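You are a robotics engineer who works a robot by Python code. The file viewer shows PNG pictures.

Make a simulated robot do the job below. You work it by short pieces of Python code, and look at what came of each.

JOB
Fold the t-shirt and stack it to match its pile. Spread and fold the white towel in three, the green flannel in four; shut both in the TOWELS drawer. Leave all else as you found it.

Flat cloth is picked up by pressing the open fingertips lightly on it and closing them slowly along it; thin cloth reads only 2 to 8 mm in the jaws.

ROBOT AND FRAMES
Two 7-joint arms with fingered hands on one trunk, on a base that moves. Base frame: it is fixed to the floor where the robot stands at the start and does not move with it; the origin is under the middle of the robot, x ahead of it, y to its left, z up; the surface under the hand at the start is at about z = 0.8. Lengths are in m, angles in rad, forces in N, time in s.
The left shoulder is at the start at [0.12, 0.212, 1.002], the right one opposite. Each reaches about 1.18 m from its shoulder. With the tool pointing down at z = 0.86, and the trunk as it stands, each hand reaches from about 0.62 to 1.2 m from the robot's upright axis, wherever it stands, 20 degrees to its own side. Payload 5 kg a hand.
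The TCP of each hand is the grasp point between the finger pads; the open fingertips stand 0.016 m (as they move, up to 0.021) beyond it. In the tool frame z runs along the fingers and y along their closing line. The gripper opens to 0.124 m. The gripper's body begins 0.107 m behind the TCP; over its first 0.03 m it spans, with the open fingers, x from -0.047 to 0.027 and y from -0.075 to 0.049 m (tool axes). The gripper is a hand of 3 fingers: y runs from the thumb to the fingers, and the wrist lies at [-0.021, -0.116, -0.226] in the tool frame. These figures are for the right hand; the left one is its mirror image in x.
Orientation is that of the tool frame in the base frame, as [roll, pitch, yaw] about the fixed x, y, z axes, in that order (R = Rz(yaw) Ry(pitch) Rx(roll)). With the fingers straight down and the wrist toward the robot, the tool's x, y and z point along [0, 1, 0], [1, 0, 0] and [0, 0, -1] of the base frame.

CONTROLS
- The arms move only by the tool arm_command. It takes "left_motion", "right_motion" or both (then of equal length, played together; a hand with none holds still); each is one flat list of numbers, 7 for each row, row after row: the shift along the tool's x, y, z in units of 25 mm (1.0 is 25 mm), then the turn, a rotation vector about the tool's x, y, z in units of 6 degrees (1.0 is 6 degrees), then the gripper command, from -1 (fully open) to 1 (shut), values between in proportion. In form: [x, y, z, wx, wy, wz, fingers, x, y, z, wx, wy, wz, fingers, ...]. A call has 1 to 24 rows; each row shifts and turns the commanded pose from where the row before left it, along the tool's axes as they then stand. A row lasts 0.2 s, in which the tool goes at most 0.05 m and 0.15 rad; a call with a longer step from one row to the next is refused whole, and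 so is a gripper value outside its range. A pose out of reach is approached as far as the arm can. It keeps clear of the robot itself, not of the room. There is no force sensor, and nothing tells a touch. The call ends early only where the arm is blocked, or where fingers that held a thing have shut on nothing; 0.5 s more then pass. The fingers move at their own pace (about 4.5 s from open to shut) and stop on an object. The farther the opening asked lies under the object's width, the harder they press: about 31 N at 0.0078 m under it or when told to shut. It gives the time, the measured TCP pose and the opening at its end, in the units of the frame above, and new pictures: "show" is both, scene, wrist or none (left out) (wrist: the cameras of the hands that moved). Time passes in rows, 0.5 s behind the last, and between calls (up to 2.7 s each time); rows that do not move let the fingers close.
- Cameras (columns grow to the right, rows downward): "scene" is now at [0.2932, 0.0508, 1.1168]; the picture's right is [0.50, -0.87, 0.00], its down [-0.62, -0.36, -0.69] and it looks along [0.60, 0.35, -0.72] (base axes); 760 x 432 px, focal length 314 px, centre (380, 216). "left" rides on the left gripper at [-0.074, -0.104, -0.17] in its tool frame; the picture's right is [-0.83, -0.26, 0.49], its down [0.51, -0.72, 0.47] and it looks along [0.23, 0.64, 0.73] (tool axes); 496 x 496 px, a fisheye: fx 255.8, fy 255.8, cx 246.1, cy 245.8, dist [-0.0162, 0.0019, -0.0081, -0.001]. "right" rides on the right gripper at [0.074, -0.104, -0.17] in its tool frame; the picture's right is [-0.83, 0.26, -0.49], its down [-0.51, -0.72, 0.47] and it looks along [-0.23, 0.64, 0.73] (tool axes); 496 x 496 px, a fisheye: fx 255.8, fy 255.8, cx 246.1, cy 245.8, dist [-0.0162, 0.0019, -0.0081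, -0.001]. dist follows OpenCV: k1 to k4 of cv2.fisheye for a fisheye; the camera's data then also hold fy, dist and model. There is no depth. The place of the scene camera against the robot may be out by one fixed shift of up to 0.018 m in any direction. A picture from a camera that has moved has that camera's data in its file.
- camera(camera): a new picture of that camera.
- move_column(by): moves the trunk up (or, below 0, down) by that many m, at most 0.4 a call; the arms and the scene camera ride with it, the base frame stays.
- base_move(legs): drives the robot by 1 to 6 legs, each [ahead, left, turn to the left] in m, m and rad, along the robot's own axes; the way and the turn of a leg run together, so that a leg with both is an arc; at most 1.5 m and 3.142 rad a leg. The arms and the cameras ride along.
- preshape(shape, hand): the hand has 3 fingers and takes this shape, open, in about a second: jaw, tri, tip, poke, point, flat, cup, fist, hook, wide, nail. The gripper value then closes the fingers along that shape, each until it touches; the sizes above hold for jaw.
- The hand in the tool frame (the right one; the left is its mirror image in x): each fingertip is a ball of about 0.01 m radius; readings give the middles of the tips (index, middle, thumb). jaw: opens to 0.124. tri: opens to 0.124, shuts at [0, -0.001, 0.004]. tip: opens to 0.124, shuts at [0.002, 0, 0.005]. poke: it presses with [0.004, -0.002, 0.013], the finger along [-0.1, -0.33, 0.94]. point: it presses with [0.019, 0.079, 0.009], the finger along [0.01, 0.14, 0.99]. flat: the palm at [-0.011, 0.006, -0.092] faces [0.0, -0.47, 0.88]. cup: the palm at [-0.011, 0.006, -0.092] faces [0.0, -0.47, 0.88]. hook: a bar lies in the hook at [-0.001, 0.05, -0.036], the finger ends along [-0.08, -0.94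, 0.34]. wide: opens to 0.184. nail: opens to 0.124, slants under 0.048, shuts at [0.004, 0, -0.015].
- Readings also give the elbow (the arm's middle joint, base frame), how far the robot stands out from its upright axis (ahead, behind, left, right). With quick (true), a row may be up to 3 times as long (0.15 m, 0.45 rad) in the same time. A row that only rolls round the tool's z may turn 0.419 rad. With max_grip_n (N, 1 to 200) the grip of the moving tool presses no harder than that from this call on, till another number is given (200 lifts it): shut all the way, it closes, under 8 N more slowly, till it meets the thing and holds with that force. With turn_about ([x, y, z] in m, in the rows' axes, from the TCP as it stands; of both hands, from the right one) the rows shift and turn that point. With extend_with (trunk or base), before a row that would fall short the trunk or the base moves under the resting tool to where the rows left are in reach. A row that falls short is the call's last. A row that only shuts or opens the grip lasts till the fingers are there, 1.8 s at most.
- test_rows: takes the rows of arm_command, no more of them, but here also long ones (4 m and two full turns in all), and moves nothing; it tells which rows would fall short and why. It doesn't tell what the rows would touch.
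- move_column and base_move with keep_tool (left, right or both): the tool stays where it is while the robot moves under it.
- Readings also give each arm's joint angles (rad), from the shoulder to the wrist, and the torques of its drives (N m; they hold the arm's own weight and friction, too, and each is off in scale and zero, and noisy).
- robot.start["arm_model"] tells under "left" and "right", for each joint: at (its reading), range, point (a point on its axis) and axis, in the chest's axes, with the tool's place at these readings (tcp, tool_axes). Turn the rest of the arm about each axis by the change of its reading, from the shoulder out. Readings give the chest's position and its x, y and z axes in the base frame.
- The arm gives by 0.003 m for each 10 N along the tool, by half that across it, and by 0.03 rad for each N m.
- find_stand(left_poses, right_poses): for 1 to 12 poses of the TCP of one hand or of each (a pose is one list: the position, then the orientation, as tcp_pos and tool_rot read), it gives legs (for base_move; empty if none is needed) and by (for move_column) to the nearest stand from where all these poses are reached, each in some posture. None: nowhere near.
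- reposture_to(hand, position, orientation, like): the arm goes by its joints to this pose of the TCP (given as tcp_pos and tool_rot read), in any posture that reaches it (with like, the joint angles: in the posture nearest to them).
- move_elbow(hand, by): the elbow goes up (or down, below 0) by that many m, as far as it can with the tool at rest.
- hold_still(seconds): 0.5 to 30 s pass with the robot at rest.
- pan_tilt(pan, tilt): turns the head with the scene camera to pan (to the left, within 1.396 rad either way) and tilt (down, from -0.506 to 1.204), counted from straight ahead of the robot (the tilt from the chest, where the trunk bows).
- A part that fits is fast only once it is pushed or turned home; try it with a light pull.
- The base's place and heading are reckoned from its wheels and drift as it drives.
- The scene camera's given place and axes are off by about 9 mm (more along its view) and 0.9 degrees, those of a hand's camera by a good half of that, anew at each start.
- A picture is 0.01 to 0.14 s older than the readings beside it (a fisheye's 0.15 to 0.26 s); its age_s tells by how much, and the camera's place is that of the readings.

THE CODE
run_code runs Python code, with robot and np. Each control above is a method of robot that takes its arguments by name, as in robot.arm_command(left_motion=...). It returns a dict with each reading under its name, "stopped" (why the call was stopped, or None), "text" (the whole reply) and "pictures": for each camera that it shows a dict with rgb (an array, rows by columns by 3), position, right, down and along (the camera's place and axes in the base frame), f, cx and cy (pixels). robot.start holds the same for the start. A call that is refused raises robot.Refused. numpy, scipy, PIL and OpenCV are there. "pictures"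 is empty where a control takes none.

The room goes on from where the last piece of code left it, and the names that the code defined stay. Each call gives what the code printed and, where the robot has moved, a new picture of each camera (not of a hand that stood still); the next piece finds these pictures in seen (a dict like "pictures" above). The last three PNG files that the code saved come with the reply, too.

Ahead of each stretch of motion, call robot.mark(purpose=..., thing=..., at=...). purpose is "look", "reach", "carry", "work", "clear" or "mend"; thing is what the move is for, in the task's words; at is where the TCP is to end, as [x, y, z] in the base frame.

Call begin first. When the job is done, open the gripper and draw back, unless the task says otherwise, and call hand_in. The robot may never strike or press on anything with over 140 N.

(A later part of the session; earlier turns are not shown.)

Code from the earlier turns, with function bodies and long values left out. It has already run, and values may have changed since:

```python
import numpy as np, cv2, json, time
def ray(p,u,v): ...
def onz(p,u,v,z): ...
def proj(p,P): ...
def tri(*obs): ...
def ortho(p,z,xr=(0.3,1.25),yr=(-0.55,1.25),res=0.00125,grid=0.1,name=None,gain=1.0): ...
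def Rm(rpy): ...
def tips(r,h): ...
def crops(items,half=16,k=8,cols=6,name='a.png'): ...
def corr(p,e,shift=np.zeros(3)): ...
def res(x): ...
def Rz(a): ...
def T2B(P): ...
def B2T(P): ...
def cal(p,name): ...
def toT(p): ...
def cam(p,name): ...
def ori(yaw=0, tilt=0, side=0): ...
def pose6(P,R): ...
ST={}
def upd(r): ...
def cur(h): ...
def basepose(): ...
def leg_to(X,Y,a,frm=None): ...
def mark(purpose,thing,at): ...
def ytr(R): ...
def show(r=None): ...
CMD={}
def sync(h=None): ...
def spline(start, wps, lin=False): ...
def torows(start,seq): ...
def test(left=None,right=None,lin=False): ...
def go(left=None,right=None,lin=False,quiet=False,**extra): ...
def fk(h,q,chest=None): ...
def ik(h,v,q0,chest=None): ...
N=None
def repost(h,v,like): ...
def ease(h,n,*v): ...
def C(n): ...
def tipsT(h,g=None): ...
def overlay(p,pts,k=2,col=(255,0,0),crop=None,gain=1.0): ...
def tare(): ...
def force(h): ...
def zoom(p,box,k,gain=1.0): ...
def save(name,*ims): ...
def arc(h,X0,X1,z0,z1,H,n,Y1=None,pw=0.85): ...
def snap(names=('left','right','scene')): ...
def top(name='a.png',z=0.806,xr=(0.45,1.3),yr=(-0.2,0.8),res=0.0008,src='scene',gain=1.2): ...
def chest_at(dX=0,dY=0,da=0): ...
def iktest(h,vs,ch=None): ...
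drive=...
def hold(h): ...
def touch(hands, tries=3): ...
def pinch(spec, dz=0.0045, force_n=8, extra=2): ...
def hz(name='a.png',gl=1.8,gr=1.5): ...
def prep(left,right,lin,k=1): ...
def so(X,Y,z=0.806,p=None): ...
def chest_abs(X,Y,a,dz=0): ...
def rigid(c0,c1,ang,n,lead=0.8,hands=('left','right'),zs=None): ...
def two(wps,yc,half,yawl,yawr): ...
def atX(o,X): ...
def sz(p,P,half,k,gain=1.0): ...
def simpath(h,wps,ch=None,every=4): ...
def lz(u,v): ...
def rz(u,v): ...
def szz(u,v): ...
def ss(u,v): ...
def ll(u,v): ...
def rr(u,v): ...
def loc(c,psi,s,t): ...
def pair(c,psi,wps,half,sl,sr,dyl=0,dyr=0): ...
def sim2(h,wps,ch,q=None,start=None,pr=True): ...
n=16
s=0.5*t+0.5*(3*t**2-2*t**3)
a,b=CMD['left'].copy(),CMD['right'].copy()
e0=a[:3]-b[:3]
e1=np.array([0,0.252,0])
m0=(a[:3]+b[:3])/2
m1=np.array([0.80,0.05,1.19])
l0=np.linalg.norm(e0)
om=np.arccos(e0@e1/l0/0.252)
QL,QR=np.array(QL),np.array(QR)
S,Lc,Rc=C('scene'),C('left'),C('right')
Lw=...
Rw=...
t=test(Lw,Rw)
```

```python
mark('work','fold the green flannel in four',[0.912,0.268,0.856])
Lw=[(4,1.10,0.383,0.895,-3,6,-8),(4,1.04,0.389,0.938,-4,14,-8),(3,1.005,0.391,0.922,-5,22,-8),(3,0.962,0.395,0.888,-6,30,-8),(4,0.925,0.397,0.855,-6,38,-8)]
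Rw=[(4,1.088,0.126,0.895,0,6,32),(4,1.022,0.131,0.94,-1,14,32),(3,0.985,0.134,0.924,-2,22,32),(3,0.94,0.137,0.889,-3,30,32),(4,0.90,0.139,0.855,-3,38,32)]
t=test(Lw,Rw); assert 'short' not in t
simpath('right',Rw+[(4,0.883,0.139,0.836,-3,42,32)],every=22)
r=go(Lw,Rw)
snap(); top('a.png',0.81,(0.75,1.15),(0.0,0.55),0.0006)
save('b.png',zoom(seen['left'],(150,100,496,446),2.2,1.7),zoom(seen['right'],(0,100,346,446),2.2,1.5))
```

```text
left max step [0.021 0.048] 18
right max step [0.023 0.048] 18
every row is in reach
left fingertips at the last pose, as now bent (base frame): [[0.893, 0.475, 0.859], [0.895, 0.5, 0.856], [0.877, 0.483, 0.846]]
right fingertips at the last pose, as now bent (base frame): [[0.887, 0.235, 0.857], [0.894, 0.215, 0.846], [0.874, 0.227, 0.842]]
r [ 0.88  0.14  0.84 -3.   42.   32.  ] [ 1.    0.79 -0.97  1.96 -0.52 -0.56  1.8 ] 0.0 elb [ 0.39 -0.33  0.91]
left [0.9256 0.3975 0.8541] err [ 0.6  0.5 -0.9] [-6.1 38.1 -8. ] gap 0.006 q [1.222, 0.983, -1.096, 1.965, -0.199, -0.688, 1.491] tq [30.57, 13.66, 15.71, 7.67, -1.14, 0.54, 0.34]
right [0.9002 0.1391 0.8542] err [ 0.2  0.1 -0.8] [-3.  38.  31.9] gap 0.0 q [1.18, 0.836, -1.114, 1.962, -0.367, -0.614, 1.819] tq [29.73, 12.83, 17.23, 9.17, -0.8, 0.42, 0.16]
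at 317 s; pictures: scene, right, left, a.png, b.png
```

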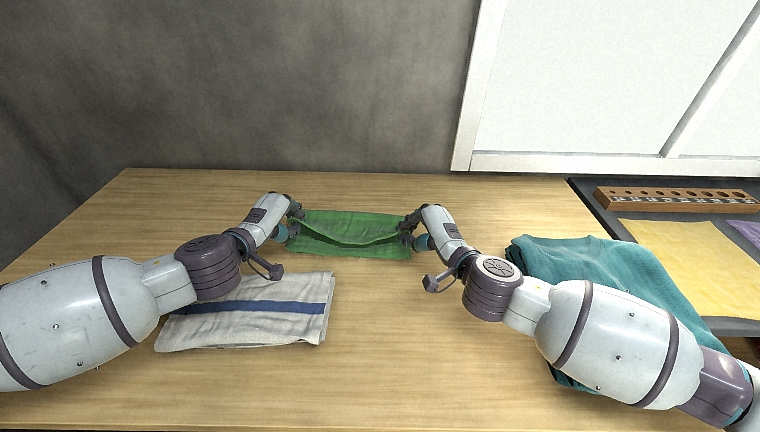

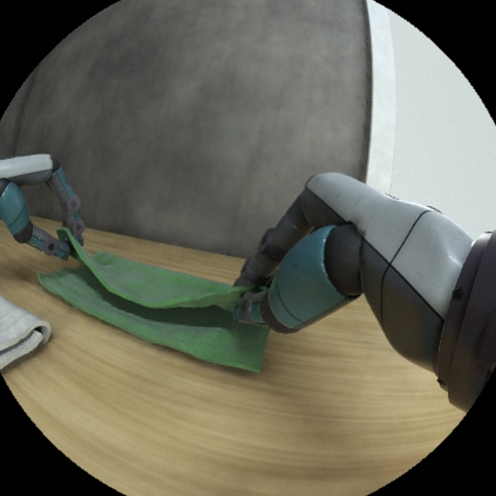

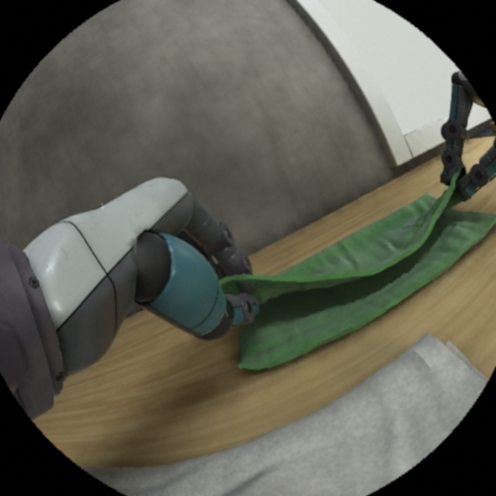

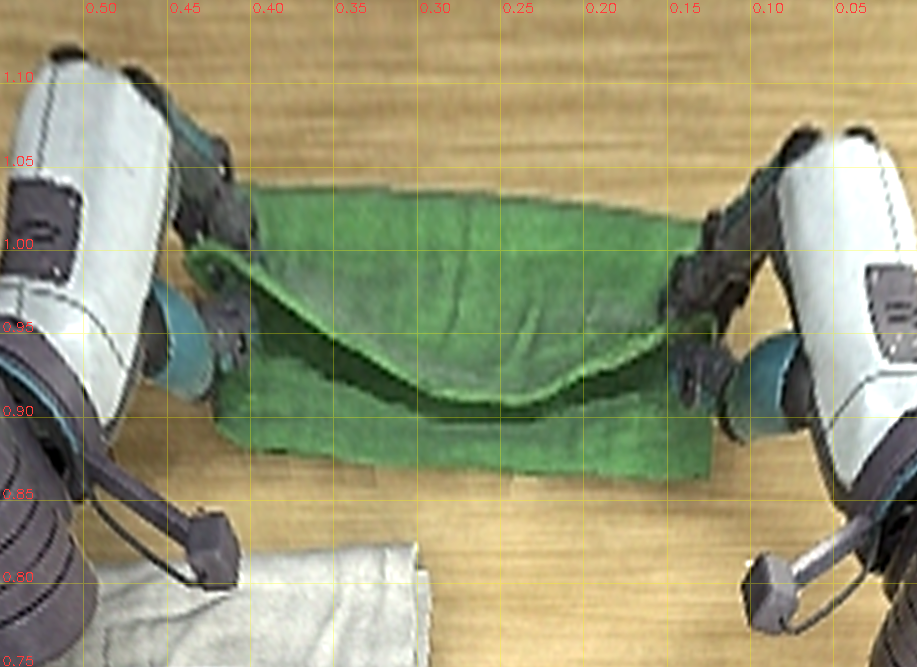

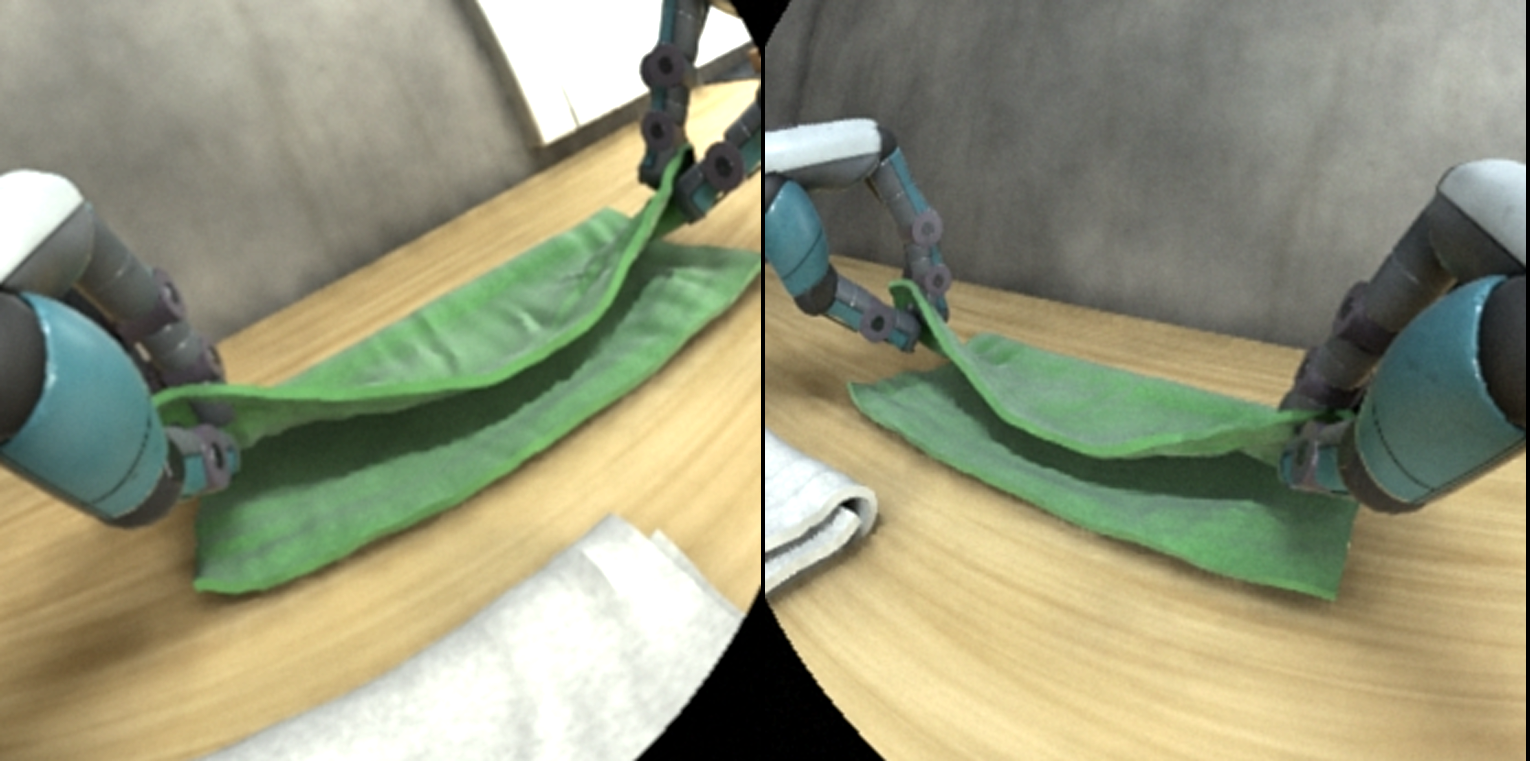

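```python
def boxdist(p,lo,hi): return np.linalg.norm(np.maximum(0,np.maximum(np.array(lo)-p,p-np.array(hi))))
PILE=((0.57,-0.38,0.80),(0.93,-0.10,0.868))
def fore(h,q,ch=None,box=PILE):
    pt=fk(h,q,ch)[3]; e,w=pt[3],pt[5]
    out=[]
    for u,rad in [(0,0.065),(0.2,0.055),(0.4,0.06),(0.5,0.075),(0.6,0.078),(0.7,0.065),(0.8,0.045),(1.0,0.055)]:
        p=e+(w-e)*u; out.append(boxdist(p,*box)-rad)
    return np.round(out,3),e.round(3),w.round(3)
print(B2T(ST['right_elbow']),fore('right',np.array(ST['right_joint angles'])))
q=np.array(ST['right_joint angles'])
for v in ([0.883,0.139,0.836,-3,42,32],[0.883,0.139,0.836,-3,30,20],[0.883,0.139,0.836,-10,32,20],[0.883,0.139,0.836,-3,25,25]):
    q2,_,_=ik('right',np.array(v+[0]),q); print(v,fore('right',q2))
save('a.png',zoom(seen['scene'],(440,200,760,432),3.5,1.0))
```

```text
[ 0.4252 -0.3413  0.958 ] (array([ 0.105,  0.069,  0.026, -0.   , -0.008,  0.003,  0.031,  0.071]), array([ 0.426, -0.341,  0.958]), array([0.691, 0.012, 0.926]))
[0.883, 0.139, 0.836, -3, 42, 32] (array([ 0.117,  0.074,  0.019, -0.019, -0.037, -0.028,  0.008,  0.06 ]), array([ 0.399, -0.336,  0.931]), array([0.67 , 0.012, 0.892]))
[0.883, 0.139, 0.836, -3, 30, 20] (array([0.091, 0.069, 0.042, 0.021, 0.017, 0.035, 0.073, 0.121]), array([ 0.455, -0.331,  0.973]), array([0.676, 0.053, 0.955]))
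[0.883, 0.139, 0.836, -10, 32, 20] (array([0.076, 0.054, 0.025, 0.005, 0.004, 0.036, 0.084, 0.141]), array([ 0.452, -0.311,  0.945]), array([0.663, 0.079, 0.948]))
[0.883, 0.139, 0.836, -3, 25, 25] (array([0.102, 0.08 , 0.054, 0.035, 0.029, 0.042, 0.073, 0.11 ]), array([ 0.458, -0.342,  0.991]), array([0.69 , 0.034, 0.964]))
at 317 s; pictures: a.png
```

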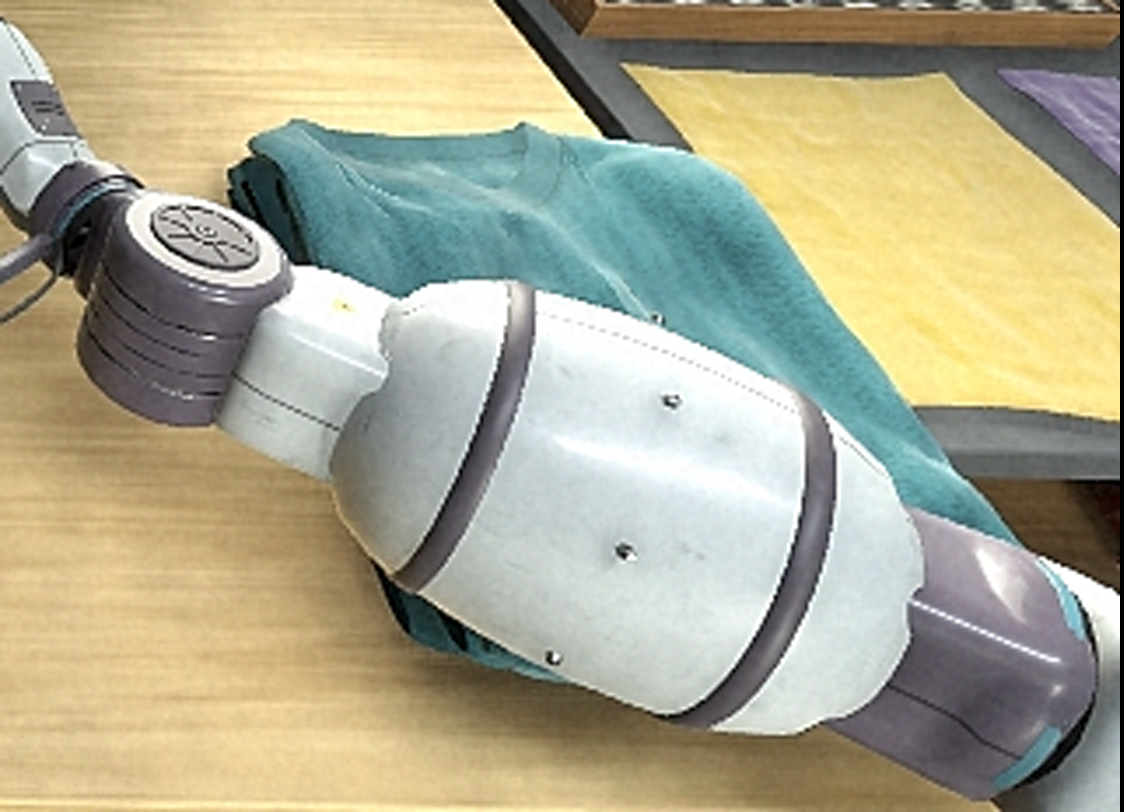

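```python
mark('work','fold the green flannel in four',[0.892,0.268,0.836])
r=upd(robot.move_elbow(hand='right',by=0.13)); print(r['stopped'],B2T(ST['right_elbow']),ST['right_joint angles'])
q=np.array(ST['right_joint angles']); print(fore('right',q))
v=[0.878,0.138,0.837,-3,34,26,0]; q2,_,_=ik('right',np.array(v),q); print(fore('right',q2))
assert fore('right',q2)[0].min()>0.015
Lw=ease('left',4,0.903,0.399,0.836,-6,44,-8); Rw=ease('right',4,*v)
t=test(Lw,Rw); assert 'short' not in t
r=go(Lw,Rw); print(fore('right',np.array(ST['right_joint angles'])))
snap(); top('a.png',0.81,(0.75,1.15),(0.0,0.55),0.0006)
save('b.png',zoom(seen['left'],(150,100,496,446),2.2,1.7),zoom(seen['right'],(0,100,346,446),2.2,1.5))
```

```text
None [ 0.5012 -0.3548  1.084 ] [1.681, 0.881, -1.751, 1.958, -0.545, -0.773, 2.323]
(array([0.162, 0.132, 0.092, 0.061, 0.042, 0.039, 0.051, 0.07 ]), array([ 0.501, -0.355,  1.084]), array([0.691, 0.012, 0.924]))
(array([0.168, 0.14 , 0.101, 0.07 , 0.051, 0.049, 0.066, 0.091]), array([ 0.51 , -0.35 ,  1.093]), array([0.668, 0.031, 0.933]))
left max step [0.009 0.031] 4
right max step [0.008 0.037] 4
every row is in reach
left fingertips at the last pose, as now bent (base frame): [[0.871, 0.475, 0.842], [0.872, 0.5, 0.838], [0.856, 0.483, 0.828]]
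right fingertips at the last pose, as now bent (base frame): [[0.867, 0.232, 0.838], [0.871, 0.211, 0.828], [0.852, 0.224, 0.825]]
left [0.9035 0.3996 0.8358] err [ 0.5  0.6 -0.2] [-5.8 44.1 -8.4] gap 0.0044 q [1.051, 0.974, -1.0, 1.979, -0.487, -0.654, 1.642] tq [27.64, 15.66, 14.04, 9.23, -1.2, 0.16, 0.33]
right [0.8779 0.1381 0.8356] err [-0.1  0.1 -1.4] [-3.  33.9 25.7] gap 0.0 q [1.721, 0.866, -1.808, 2.021, -0.374, -0.899, 2.178] tq [32.88, 5.83, 17.1, 5.79, -1.3, -0.4, 0.27]
(array([0.168, 0.14 , 0.101, 0.069, 0.05 , 0.048, 0.066, 0.091]), array([ 0.511, -0.35 ,  1.093]), array([0.668, 0.031, 0.932]))
at 320 s; pictures: scene, right, left, a.png, b.png
```

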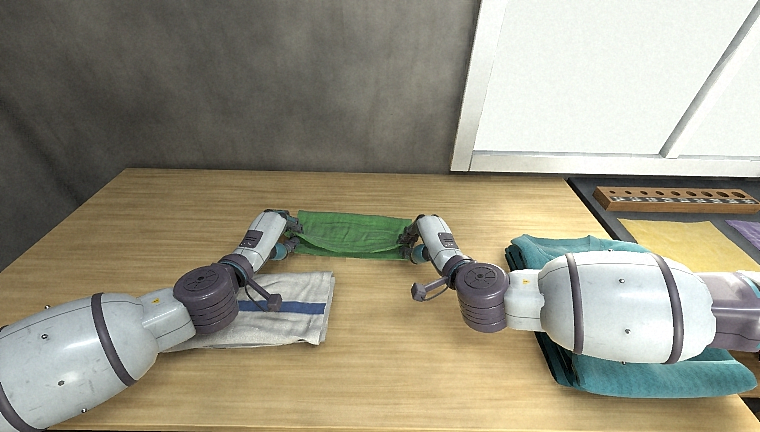

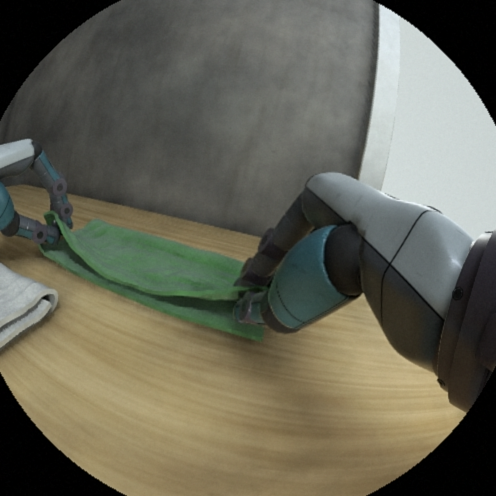

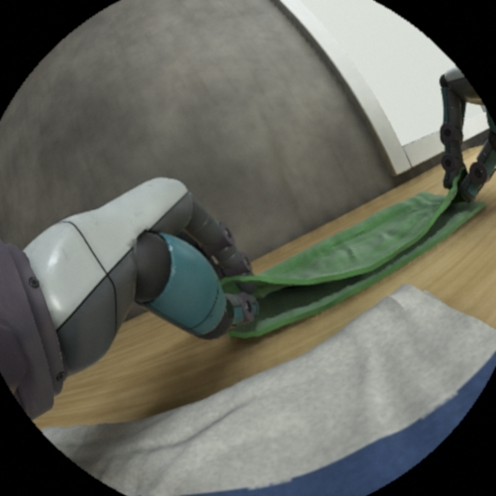

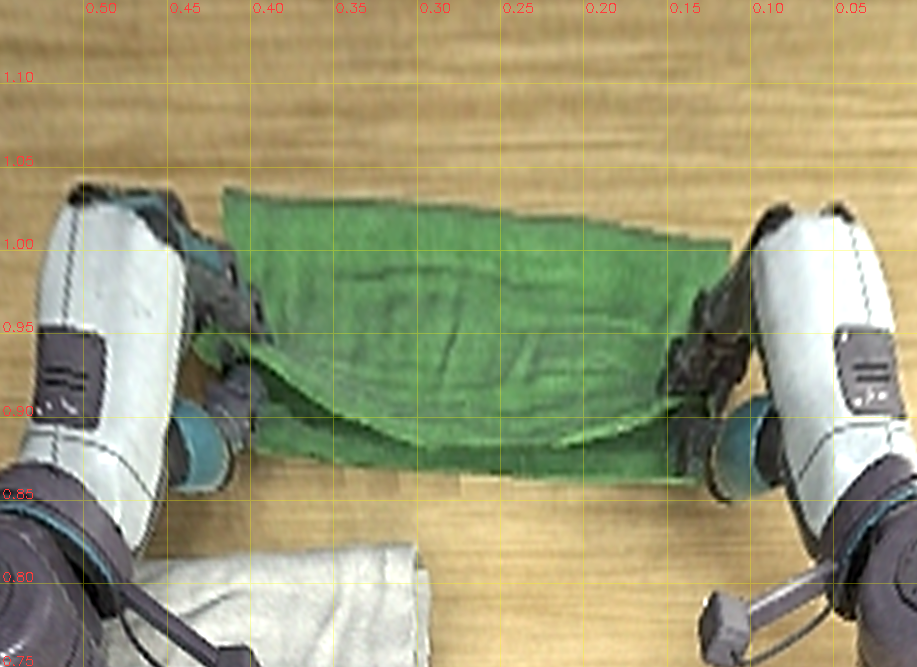

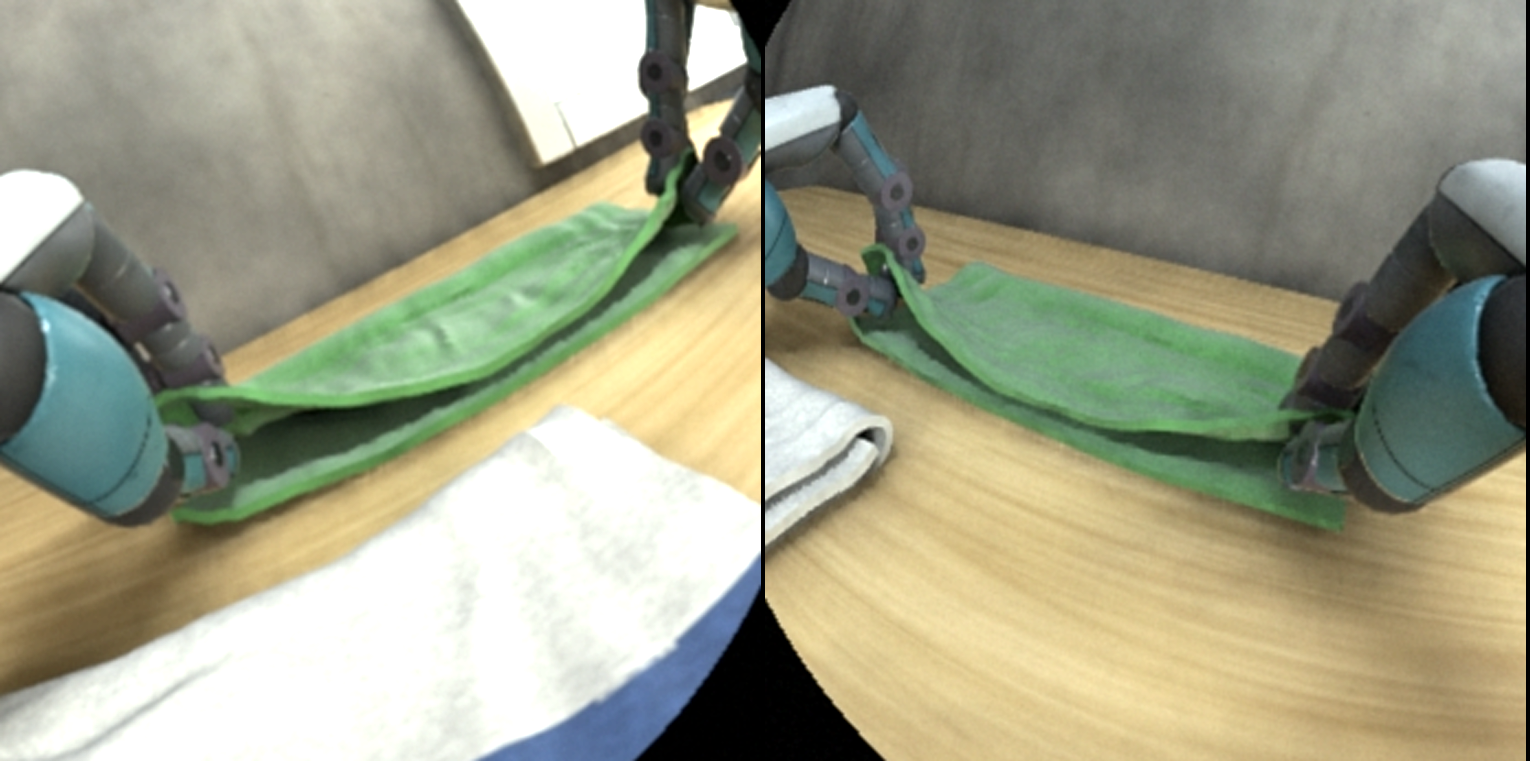

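```python
mark('clear','the green flannel',[0.87,0.26,0.91])
Lw=[(4,0.90,0.40,0.847,N,44,-8,0.035),(3,0.872,0.403,0.853,N,42,-8,0.05),(5,0.868,0.39,0.915,-18,26,-4,0.055)]
Rw=[(4,0.873,0.137,0.845,N,34,26,0.035),(3,0.848,0.128,0.851,N,33,24,0.05),(5,0.85,0.115,0.915,10,20,14,0.055)]
t=test(Lw,Rw); assert 'short' not in t
r=go(Lw,Rw)
snap(); top('a.png',0.81,(0.75,1.15),(0.0,0.55),0.0006)
save('b.png',zoom(seen['left'],(150,150,496,496),2.2,1.7),zoom(seen['right'],(0,150,346,496),2.2,1.5))
```

```text
left max step [0.019 0.099] 12
right max step [0.019 0.096] 12
every row is in reach
left fingertips at the last pose, as now bent (base frame): [[0.836, 0.462, 0.916], [0.841, 0.485, 0.915], [0.82, 0.474, 0.908]]
right fingertips at the last pose, as now bent (base frame): [[0.84, 0.207, 0.913], [0.845, 0.185, 0.906], [0.824, 0.195, 0.905]]
left [0.8679 0.391  0.9144] err [-0.1  1.  -0.6] [-17.8  26.2  -4.2] gap 0.0536 q [1.485, 1.117, -1.234, 2.115, 0.384, -0.705, 1.1] tq [29.38, 11.36, 15.5, 4.56, -1.03, 1.08, 0.28]
right [0.8503 0.1152 0.9145] err [ 0.3  0.2 -0.5] [10.2 20.1 13.9] gap 0.053 q [2.103, 0.937, -1.944, 2.14, 0.298, -0.777, 1.717] tq [33.27, -0.1, 18.36, 1.93, -0.98, 0.24, 0.26]
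at 323 s; pictures: scene, right, left, a.png, b.png
```

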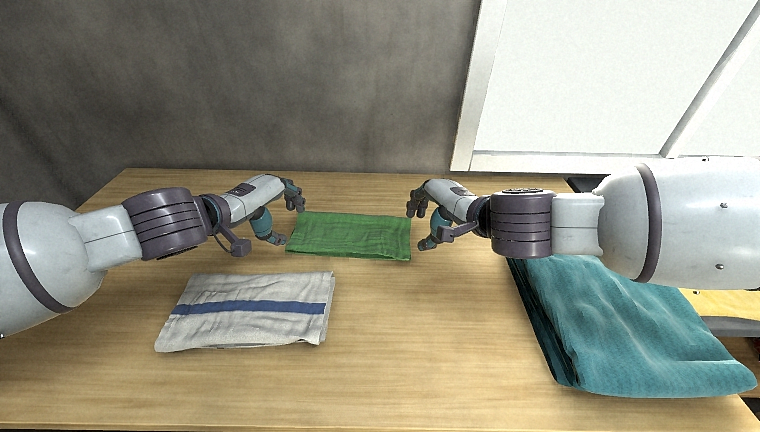

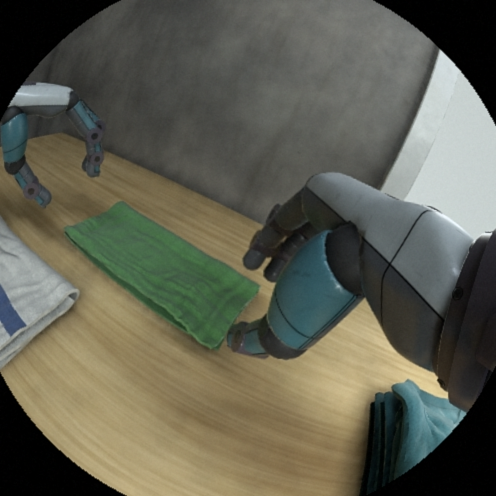

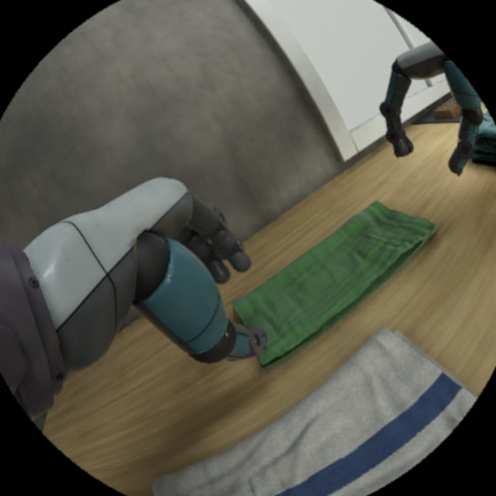

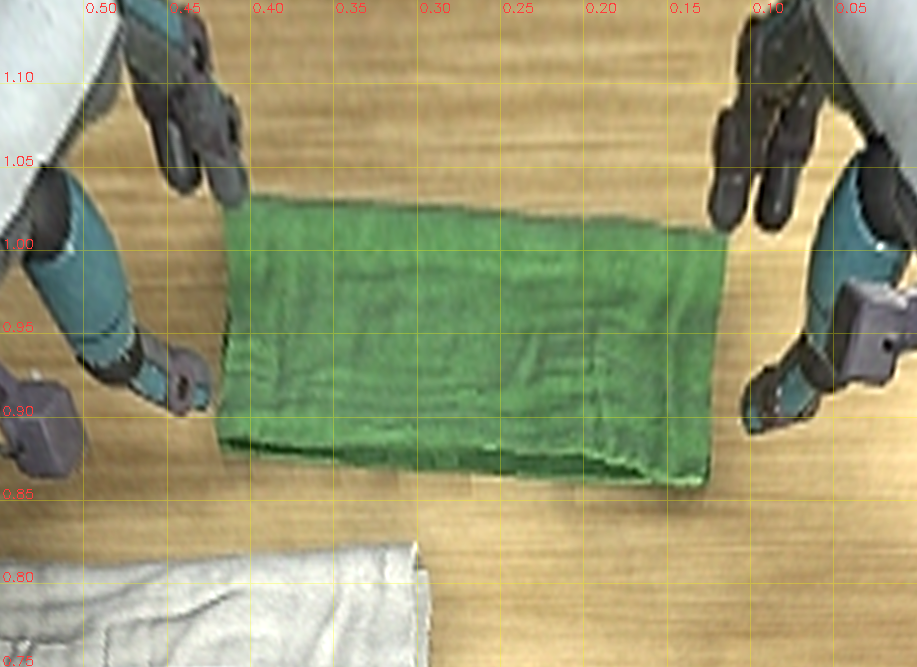

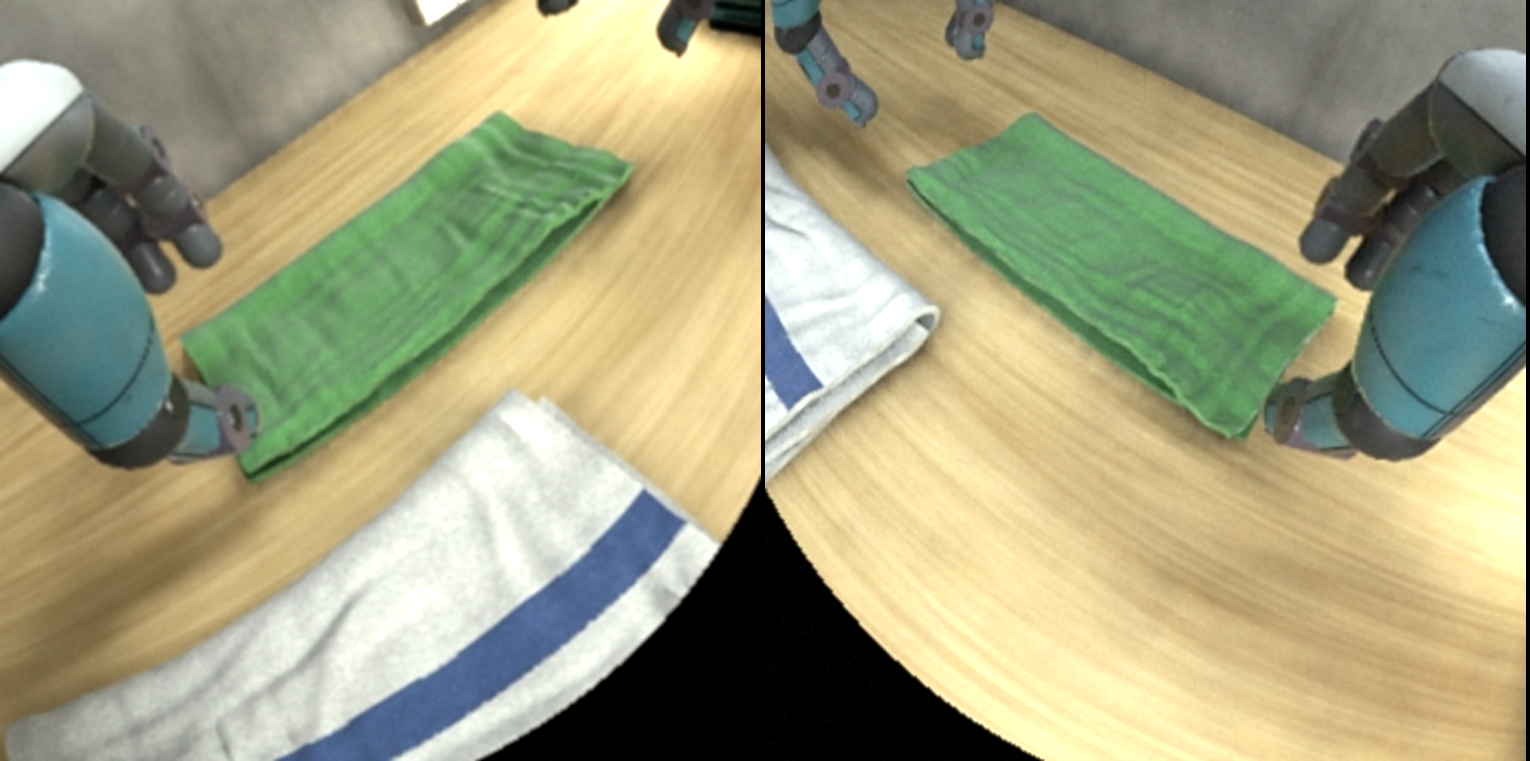

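```python
Lc,Rc=C('left'),C('right')
def ll(u,v): return (Lc,150+u/2.2,150+v/2.2)
def rr(u,v): return (Rc,(u-765)/2.2,150+v/2.2)
for n_,a,b in [('NRbot',(630,172),(1245,440)),('NRtop',(634,165),(1232,436)),('FR',(498,112),(1337,300)),('NL',(252,482),(906,180)),('FL',(182,338),(1030,113))]:
    print(n_,tri(ll(*a),rr(*b)))
psi=85.8; c0=np.array([0.933,0.12])   # middle of the right end; s runs to the left, t toward the robot
def two2(wps,tl=0.046,tr=-0.044):
    Lw=[(w[0],*loc(c0,psi,w[1],tl),w[2],psi-180,w[3],6,*w[5:]) for w in wps]
    Rw=[(w[0],*loc(c0,psi,w[1],tr),w[2],psi,w[4],-6,*w[5:]) for w in wps]
    return Lw,Rw
wp=[(16,0.02,0.90,-4,4,0.052),(5,0.02,0.82,-4,4),(6,0.045,0.86,2,0),(7,0.14,0.95,18,-12),(8,0.285,0.84,45,-35)]
Lw,Rw=two2(wp)
for sgn in (0,):
    print(ori(psi-180,0,6)[:,2],ori(psi,0,-6)[:,2])
sim2('left',Lw,None); sim2('right',Rw,None)
t=test(Lw,Rw)
```

```text
NRbot (array([0.8713, 0.1202, 0.7962]), [0.0006, 0.0006])
NRtop (array([0.8615, 0.127 , 0.8084]), [0.0013, 0.0013])
FR (array([1.0016, 0.1107, 0.8152]), [0.0007, 0.0007])
NL (array([0.8889, 0.4218, 0.8025]), [0.0003, 0.0003])
FL (array([1.0187, 0.4112, 0.8207]), [0.0013, 0.0013])
[ 0.1042 -0.0077 -0.9945] [ 0.1042 -0.0077 -0.9945]
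l [  0.89   0.14   0.9  -94.2   -4.     6.  ] [ 1.9   0.48 -1.49  1.51  1.71 -1.04 -0.73] m 0.88 elb [0.64 0.6  1.14] wr [0.89 0.24 1.13] cam [0.8  0.24 1.07]
l [  0.89   0.14   0.82 -94.2   -4.     6.  ] [ 1.82  0.46 -1.53  1.46  1.66 -0.97 -0.78] m 0.86 elb [0.63 0.6  1.1 ] wr [0.89 0.24 1.05] cam [0.8  0.24 0.99]
l [  0.89   0.17   0.86 -94.2    2.     6.  ] [ 1.8   0.54 -1.45  1.51  1.76 -0.97 -0.86] m 0.94 elb [0.61 0.63 1.11] wr [0.9  0.29 1.08] cam [0.81 0.28 1.02]
l [  0.9    0.26   0.95 -94.2   18.     6.  ] [ 1.73  0.74 -1.23  1.53  2.08 -1.03 -1.12] m 0.79 elb [0.56 0.71 1.1 ] wr [0.91 0.44 1.13] cam [0.82 0.42 1.07]
l [  0.91   0.41   0.84 -94.2   45.     6.  ] [ 1.36  0.76 -0.94  1.13  2.55 -1.3  -1.74] m 0.31 elb [0.49 0.72 0.99] wr [0.92 0.65 0.92] cam [0.83 0.6  0.88]
worst 0.0
r [ 0.98  0.14  0.9  85.8   4.   -6.  ] [ 2.42  0.41 -2.45  1.31 -0.09  0.65  1.55] m 0.11 elb [ 0.63 -0.18  1.34] wr [0.97 0.01 1.12] cam [0.88 0.03 1.05]
r [ 0.98  0.14  0.82 85.8   4.   -6.  ] [ 2.29  0.4  -2.43  1.25 -0.1   0.61  1.48] m 0.14 elb [ 0.64 -0.17  1.28] wr [0.97 0.01 1.04] cam [0.88 0.03 0.97]
r [ 0.98  0.16  0.86 85.8   0.   -6.  ] [ 2.38  0.32 -2.49  1.27 -0.11  0.61  1.59] m 0.07 elb [ 0.65 -0.14  1.33] wr [0.97 0.05 1.09] cam [0.88 0.06 1.02]
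r [  0.99   0.26   0.95  85.8  -12.    -6.  ] [ 2.52  0.06 -2.54  1.17 -0.25  0.73  1.94] m 0.03 elb [ 0.64 -0.02  1.4 ] wr [0.98 0.19 1.2 ] cam [0.89 0.2  1.13]
r [  1.     0.4    0.84  85.8  -35.    -6.  ] [ 1.97 -0.37 -1.87  0.29 -1.38  1.31  2.24] m 0.03 elb [0.63 0.2  1.16] wr [1.   0.44 1.09] cam [0.91 0.41 1.03]
worst 0.0009
left max step [0.032 0.141] 44
right max step [0.032 0.132] 44
every row is in reach
left fingertips at the last pose, as now bent (base frame): [[0.857, 0.463, 0.862], [0.882, 0.465, 0.864], [0.865, 0.518, 0.811]]
right fingertips at the last pose, as now bent (base frame): [[0.946, 0.522, 0.812], [0.971, 0.524, 0.815], [0.957, 0.462, 0.857]]
at 323 s; pictures: scene
```

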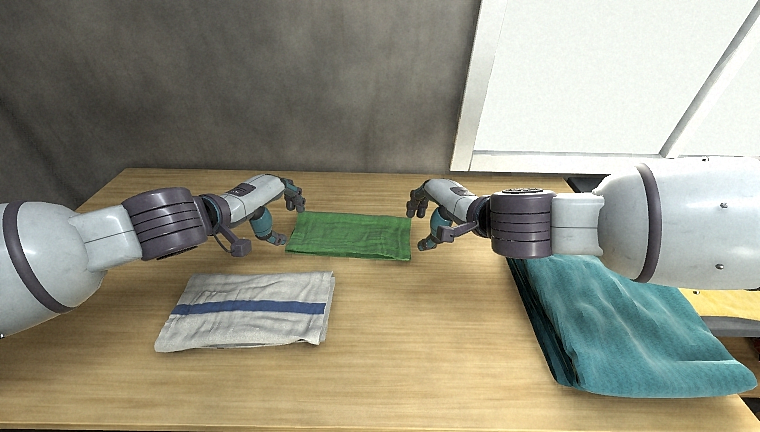

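```python
c0=np.array([0.933,0.118])
def two2(wps,tl=0.045,tr=-0.044):
    Lw=[(w[0],*loc(c0,psi,w[1],tl),w[2],psi-180,w[3],5,*w[5:]) for w in wps]
    Rw=[(w[0],*loc(c0,psi,w[1],tr),w[2],psi,w[4],3,*w[5:]) for w in wps]
    return Lw,Rw
wp=[(16,0.02,0.90,-4,4,0.052),(5,0.02,0.82,-4,4),(6,0.045,0.86,2,0),(7,0.14,0.95,18,-10),(8,0.285,0.84,45,-28)]
Lw,Rw=two2(wp); t=test(Lw,Rw)
# approach: right hand gets there first, the left follows
La,Ra=two2([(17,0.02,0.875,-4,4,0.052)])
La=[(9,0.875,0.30,0.925,-62,10,1,0.052),(8,)+La[0][1:]]; Ra=[(9,0.955,0.115,0.915,58,10,8,0.052),(8,)+Ra[0][1:]]
t2=test(La,Ra)
if 'short' not in t and 'short' not in t2:
    mark('reach','right end of the green flannel',[0.935,0.138,0.875])
    r=go(La,Ra)
    snap(); save('b.png',seen['left']['rgb'],seen['right']['rgb'])
    save('a.png',np.array(ortho(C('left'),0.808,(0.82,1.06),(0.04,0.28),0.0004,0.02,None,1.7)),np.array(ortho(C('right'),0.808,(0.82,1.06),(0.04,0.28),0.0004,0.02,None,1.4)))
    print(tipsT('left'),tipsT('right'))
```

```text
left max step [0.032 0.142] 44
right max step [0.032 0.134] 44
right hand would fall short: row 24 (row 24: the arm is stretched; short by 0.02 m and 0.035 rad; the last pose is in reach with the trunk moved by -0.05 m; with extend_with the robot looks for a place from which the rows are in reach)
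left fingertips at the last pose, as now bent (base frame): [[0.858, 0.461, 0.862], [0.883, 0.463, 0.863], [0.866, 0.516, 0.811]]
right fingertips at the last pose, as now bent (base frame): [[0.945, 0.524, 0.817], [0.97, 0.524, 0.816], [0.957, 0.458, 0.853]]
left max step [0.026 0.094] 17
right max step [0.016 0.108] 17
every row is in reach
left fingertips at the last pose, as now bent (base frame): [[0.864, 0.19, 0.867], [0.889, 0.19, 0.869], [0.871, 0.265, 0.875]]
right fingertips at the last pose, as now bent (base frame): [[0.951, 0.265, 0.872], [0.976, 0.266, 0.871], [0.962, 0.191, 0.867]]
at 323 s; pictures: scene
```

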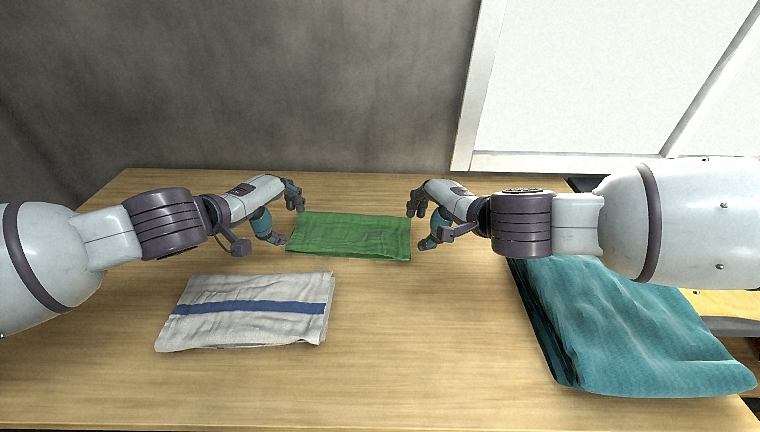

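```python
def two2(wps,tl=0.045,tr=-0.044):
    # rows, s, z, tilt left, tilt right, side right, [gap]
    Lw=[(w[0],*loc(c0,psi,w[1],tl),w[2],psi-180,w[3],5,*w[6:]) for w in wps]
    Rw=[(w[0],*loc(c0,psi,w[1],tr),w[2],psi,w[4],w[5],*w[6:]) for w in wps]
    return Lw,Rw
wp=[(16,0.02,0.90,-4,4,3,0.052),(5,0.02,0.82,-4,4,3),(6,0.045,0.86,2,0,3),(7,0.14,0.95,18,-10,-2),(8,0.29,0.84,45,-28,-12),(3,0.31,0.87,45,-20,-14)]
Lw,Rw=two2(wp); t=test(Lw,Rw)
if 'short' not in t:
    mark('reach','right end of the green flannel',[0.935,0.138,0.875])
    r=go(La,Ra)
    snap(); save('b.png',seen['left']['rgb'],seen['right']['rgb'])
    save('a.png',np.array(ortho(C('left'),0.808,(0.82,1.06),(0.04,0.28),0.0004,0.02,None,1.7)),np.array(ortho(C('right'),0.808,(0.82,1.06),(0.04,0.28),0.0004,0.02,None,1.4)))
    print(tipsT('left'),tipsT('right'))
```

```text
left max step [0.028 0.139] 48
right max step [0.028 0.132] 48
every row is in reach
left fingertips at the last pose, as now bent (base frame): [[0.857, 0.486, 0.892], [0.882, 0.488, 0.893], [0.865, 0.541, 0.84]]
right fingertips at the last pose, as now bent (base frame): [[0.946, 0.55, 0.849], [0.97, 0.553, 0.855], [0.957, 0.481, 0.878]]
left [0.8898 0.1424 0.8751] err [0.3 1.1 0.1] [-94.1  -3.9   5.2] gap 0.0536 q [1.929, 0.468, -1.58, 1.484, 1.763, -0.979, -0.761] tq [46.64, -1.48, 16.8, 1.19, 0.55, 0.9, 0.25]
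right [0.9781 0.1362 0.8746] err [-0.3  1.5 -0.4] [85.9  3.9  3.1] gap 0.0534 q [2.248, 0.428, -2.243, 1.138, -0.323, 0.871, 1.744] tq [49.57, -1.14, 14.88, -6.38, 1.34, 0.03, 0.27]
[[0.8785 0.1073 0.8668]
 [0.9029 0.1054 0.8689]
 [0.8925 0.179  0.8745]] [[0.9709 0.1736 0.8725]
 [0.9959 0.1718 0.8709]
 [0.9754 0.0997 0.8686]]
at 327 s; pictures: scene, right, left, b.png, a.png
```

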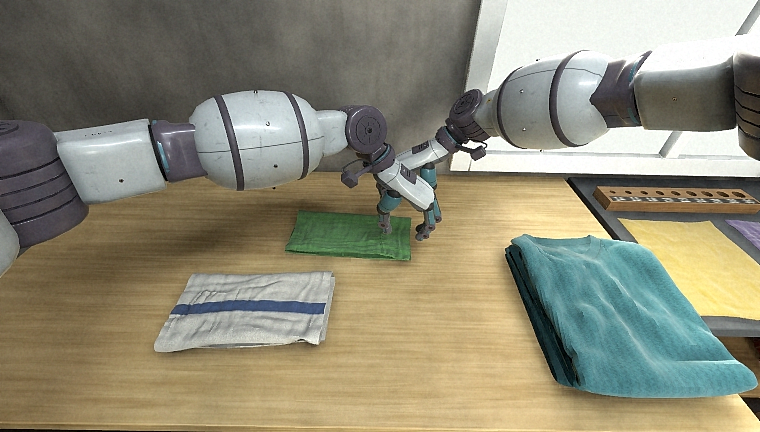

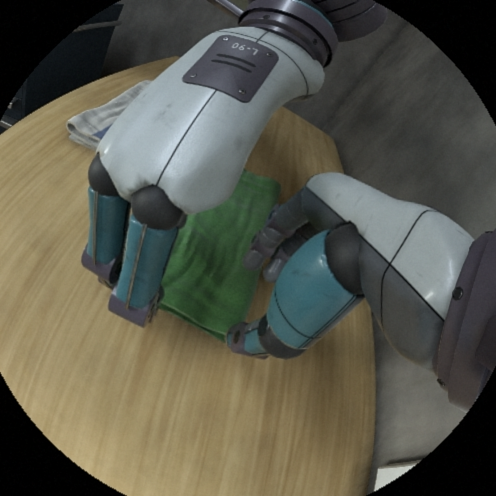

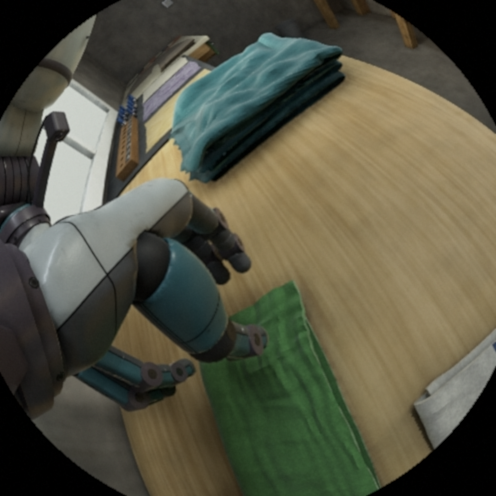

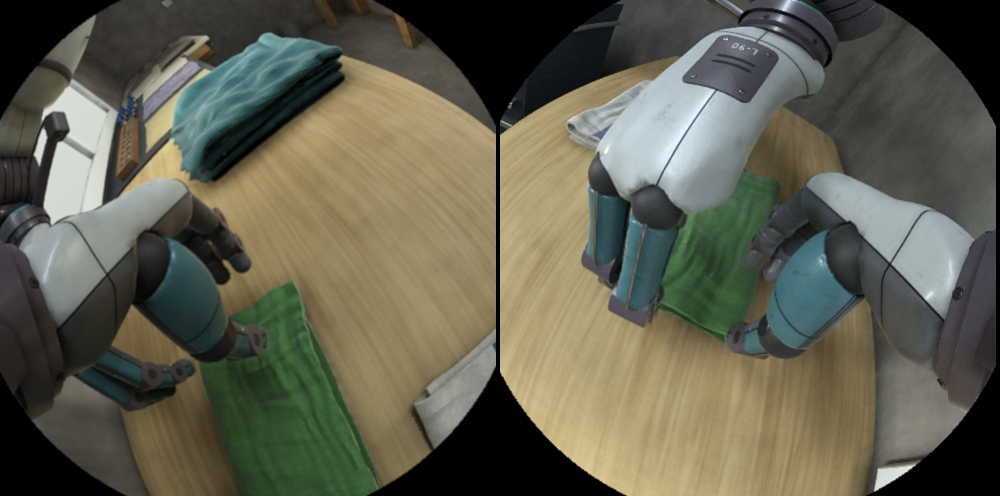

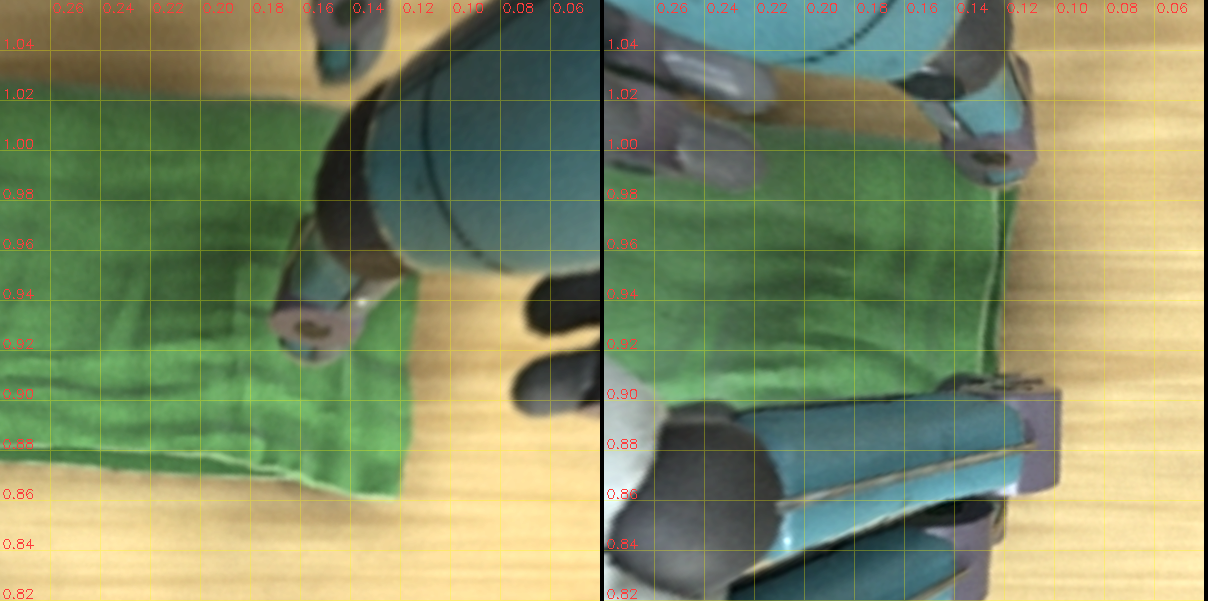

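```python
mark('reach','right end of the green flannel',[0.935,0.137,0.819])
Lw=[(3,0.891,0.139,0.843,N,-3,3),(3,0.891,0.139,0.820,N,-3,3)]
Rw=[(3,0.976,0.135,0.842,N,2,2),(3,0.976,0.135,0.818,N,2,2)]
t=test(Lw,Rw); assert 'short' not in t
r=go(Lw,Rw)
print(touch(['left','right'],tries=2))
snap(); hz('a.png',1.7,1.4); print(tipsT('left'),tipsT('right'))
```

```text
left max step [0.012 0.019] 6
right max step [0.012 0.019] 6
every row is in reach
left fingertips at the last pose, as now bent (base frame): [[0.866, 0.189, 0.813], [0.891, 0.189, 0.814], [0.873, 0.262, 0.819]]
right fingertips at the last pose, as now bent (base frame): [[0.948, 0.264, 0.814], [0.973, 0.265, 0.813], [0.959, 0.192, 0.812]]
left [0.8914 0.1398 0.8214] err [0.4 0.8 1.4] [-94.3  -3.    3.3] gap 0.0536 q [1.861, 0.442, -1.59, 1.412, 1.78, -0.951, -0.827] tq [44.98, 0.09, 14.94, 2.31, 0.56, 0.73, 0.32]
right [0.9761 0.136  0.819 ] err [0.1 1.  1. ] [85.8  2.3  1.7] gap 0.0534 q [2.159, 0.426, -2.197, 1.126, -0.422, 0.817, 1.754] tq [46.13, -0.6, 14.0, -4.45, 0.95, 0.35, 0.16]
right [0.9762 0.1365 0.8174] err [0.2 1.5 2.4] [85.9  2.6  1.6] gap 0.0529 q [2.154, 0.428, -2.192, 1.122, -0.421, 0.815, 1.747] tq [42.84, 0.44, 11.87, -4.13, 0.4, 0.19, 0.1]
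{'left': np.float64(0.8215), 'right': np.float64(0.8174)}
[[0.8795 0.1047 0.814 ]
 [0.9039 0.1028 0.8154]
 [0.8945 0.1766 0.8194]] [[0.9701 0.1721 0.8138]
 [0.9944 0.1713 0.8147]
 [0.9735 0.0999 0.8122]]
at 330 s; pictures: scene, right, left, a.png
```

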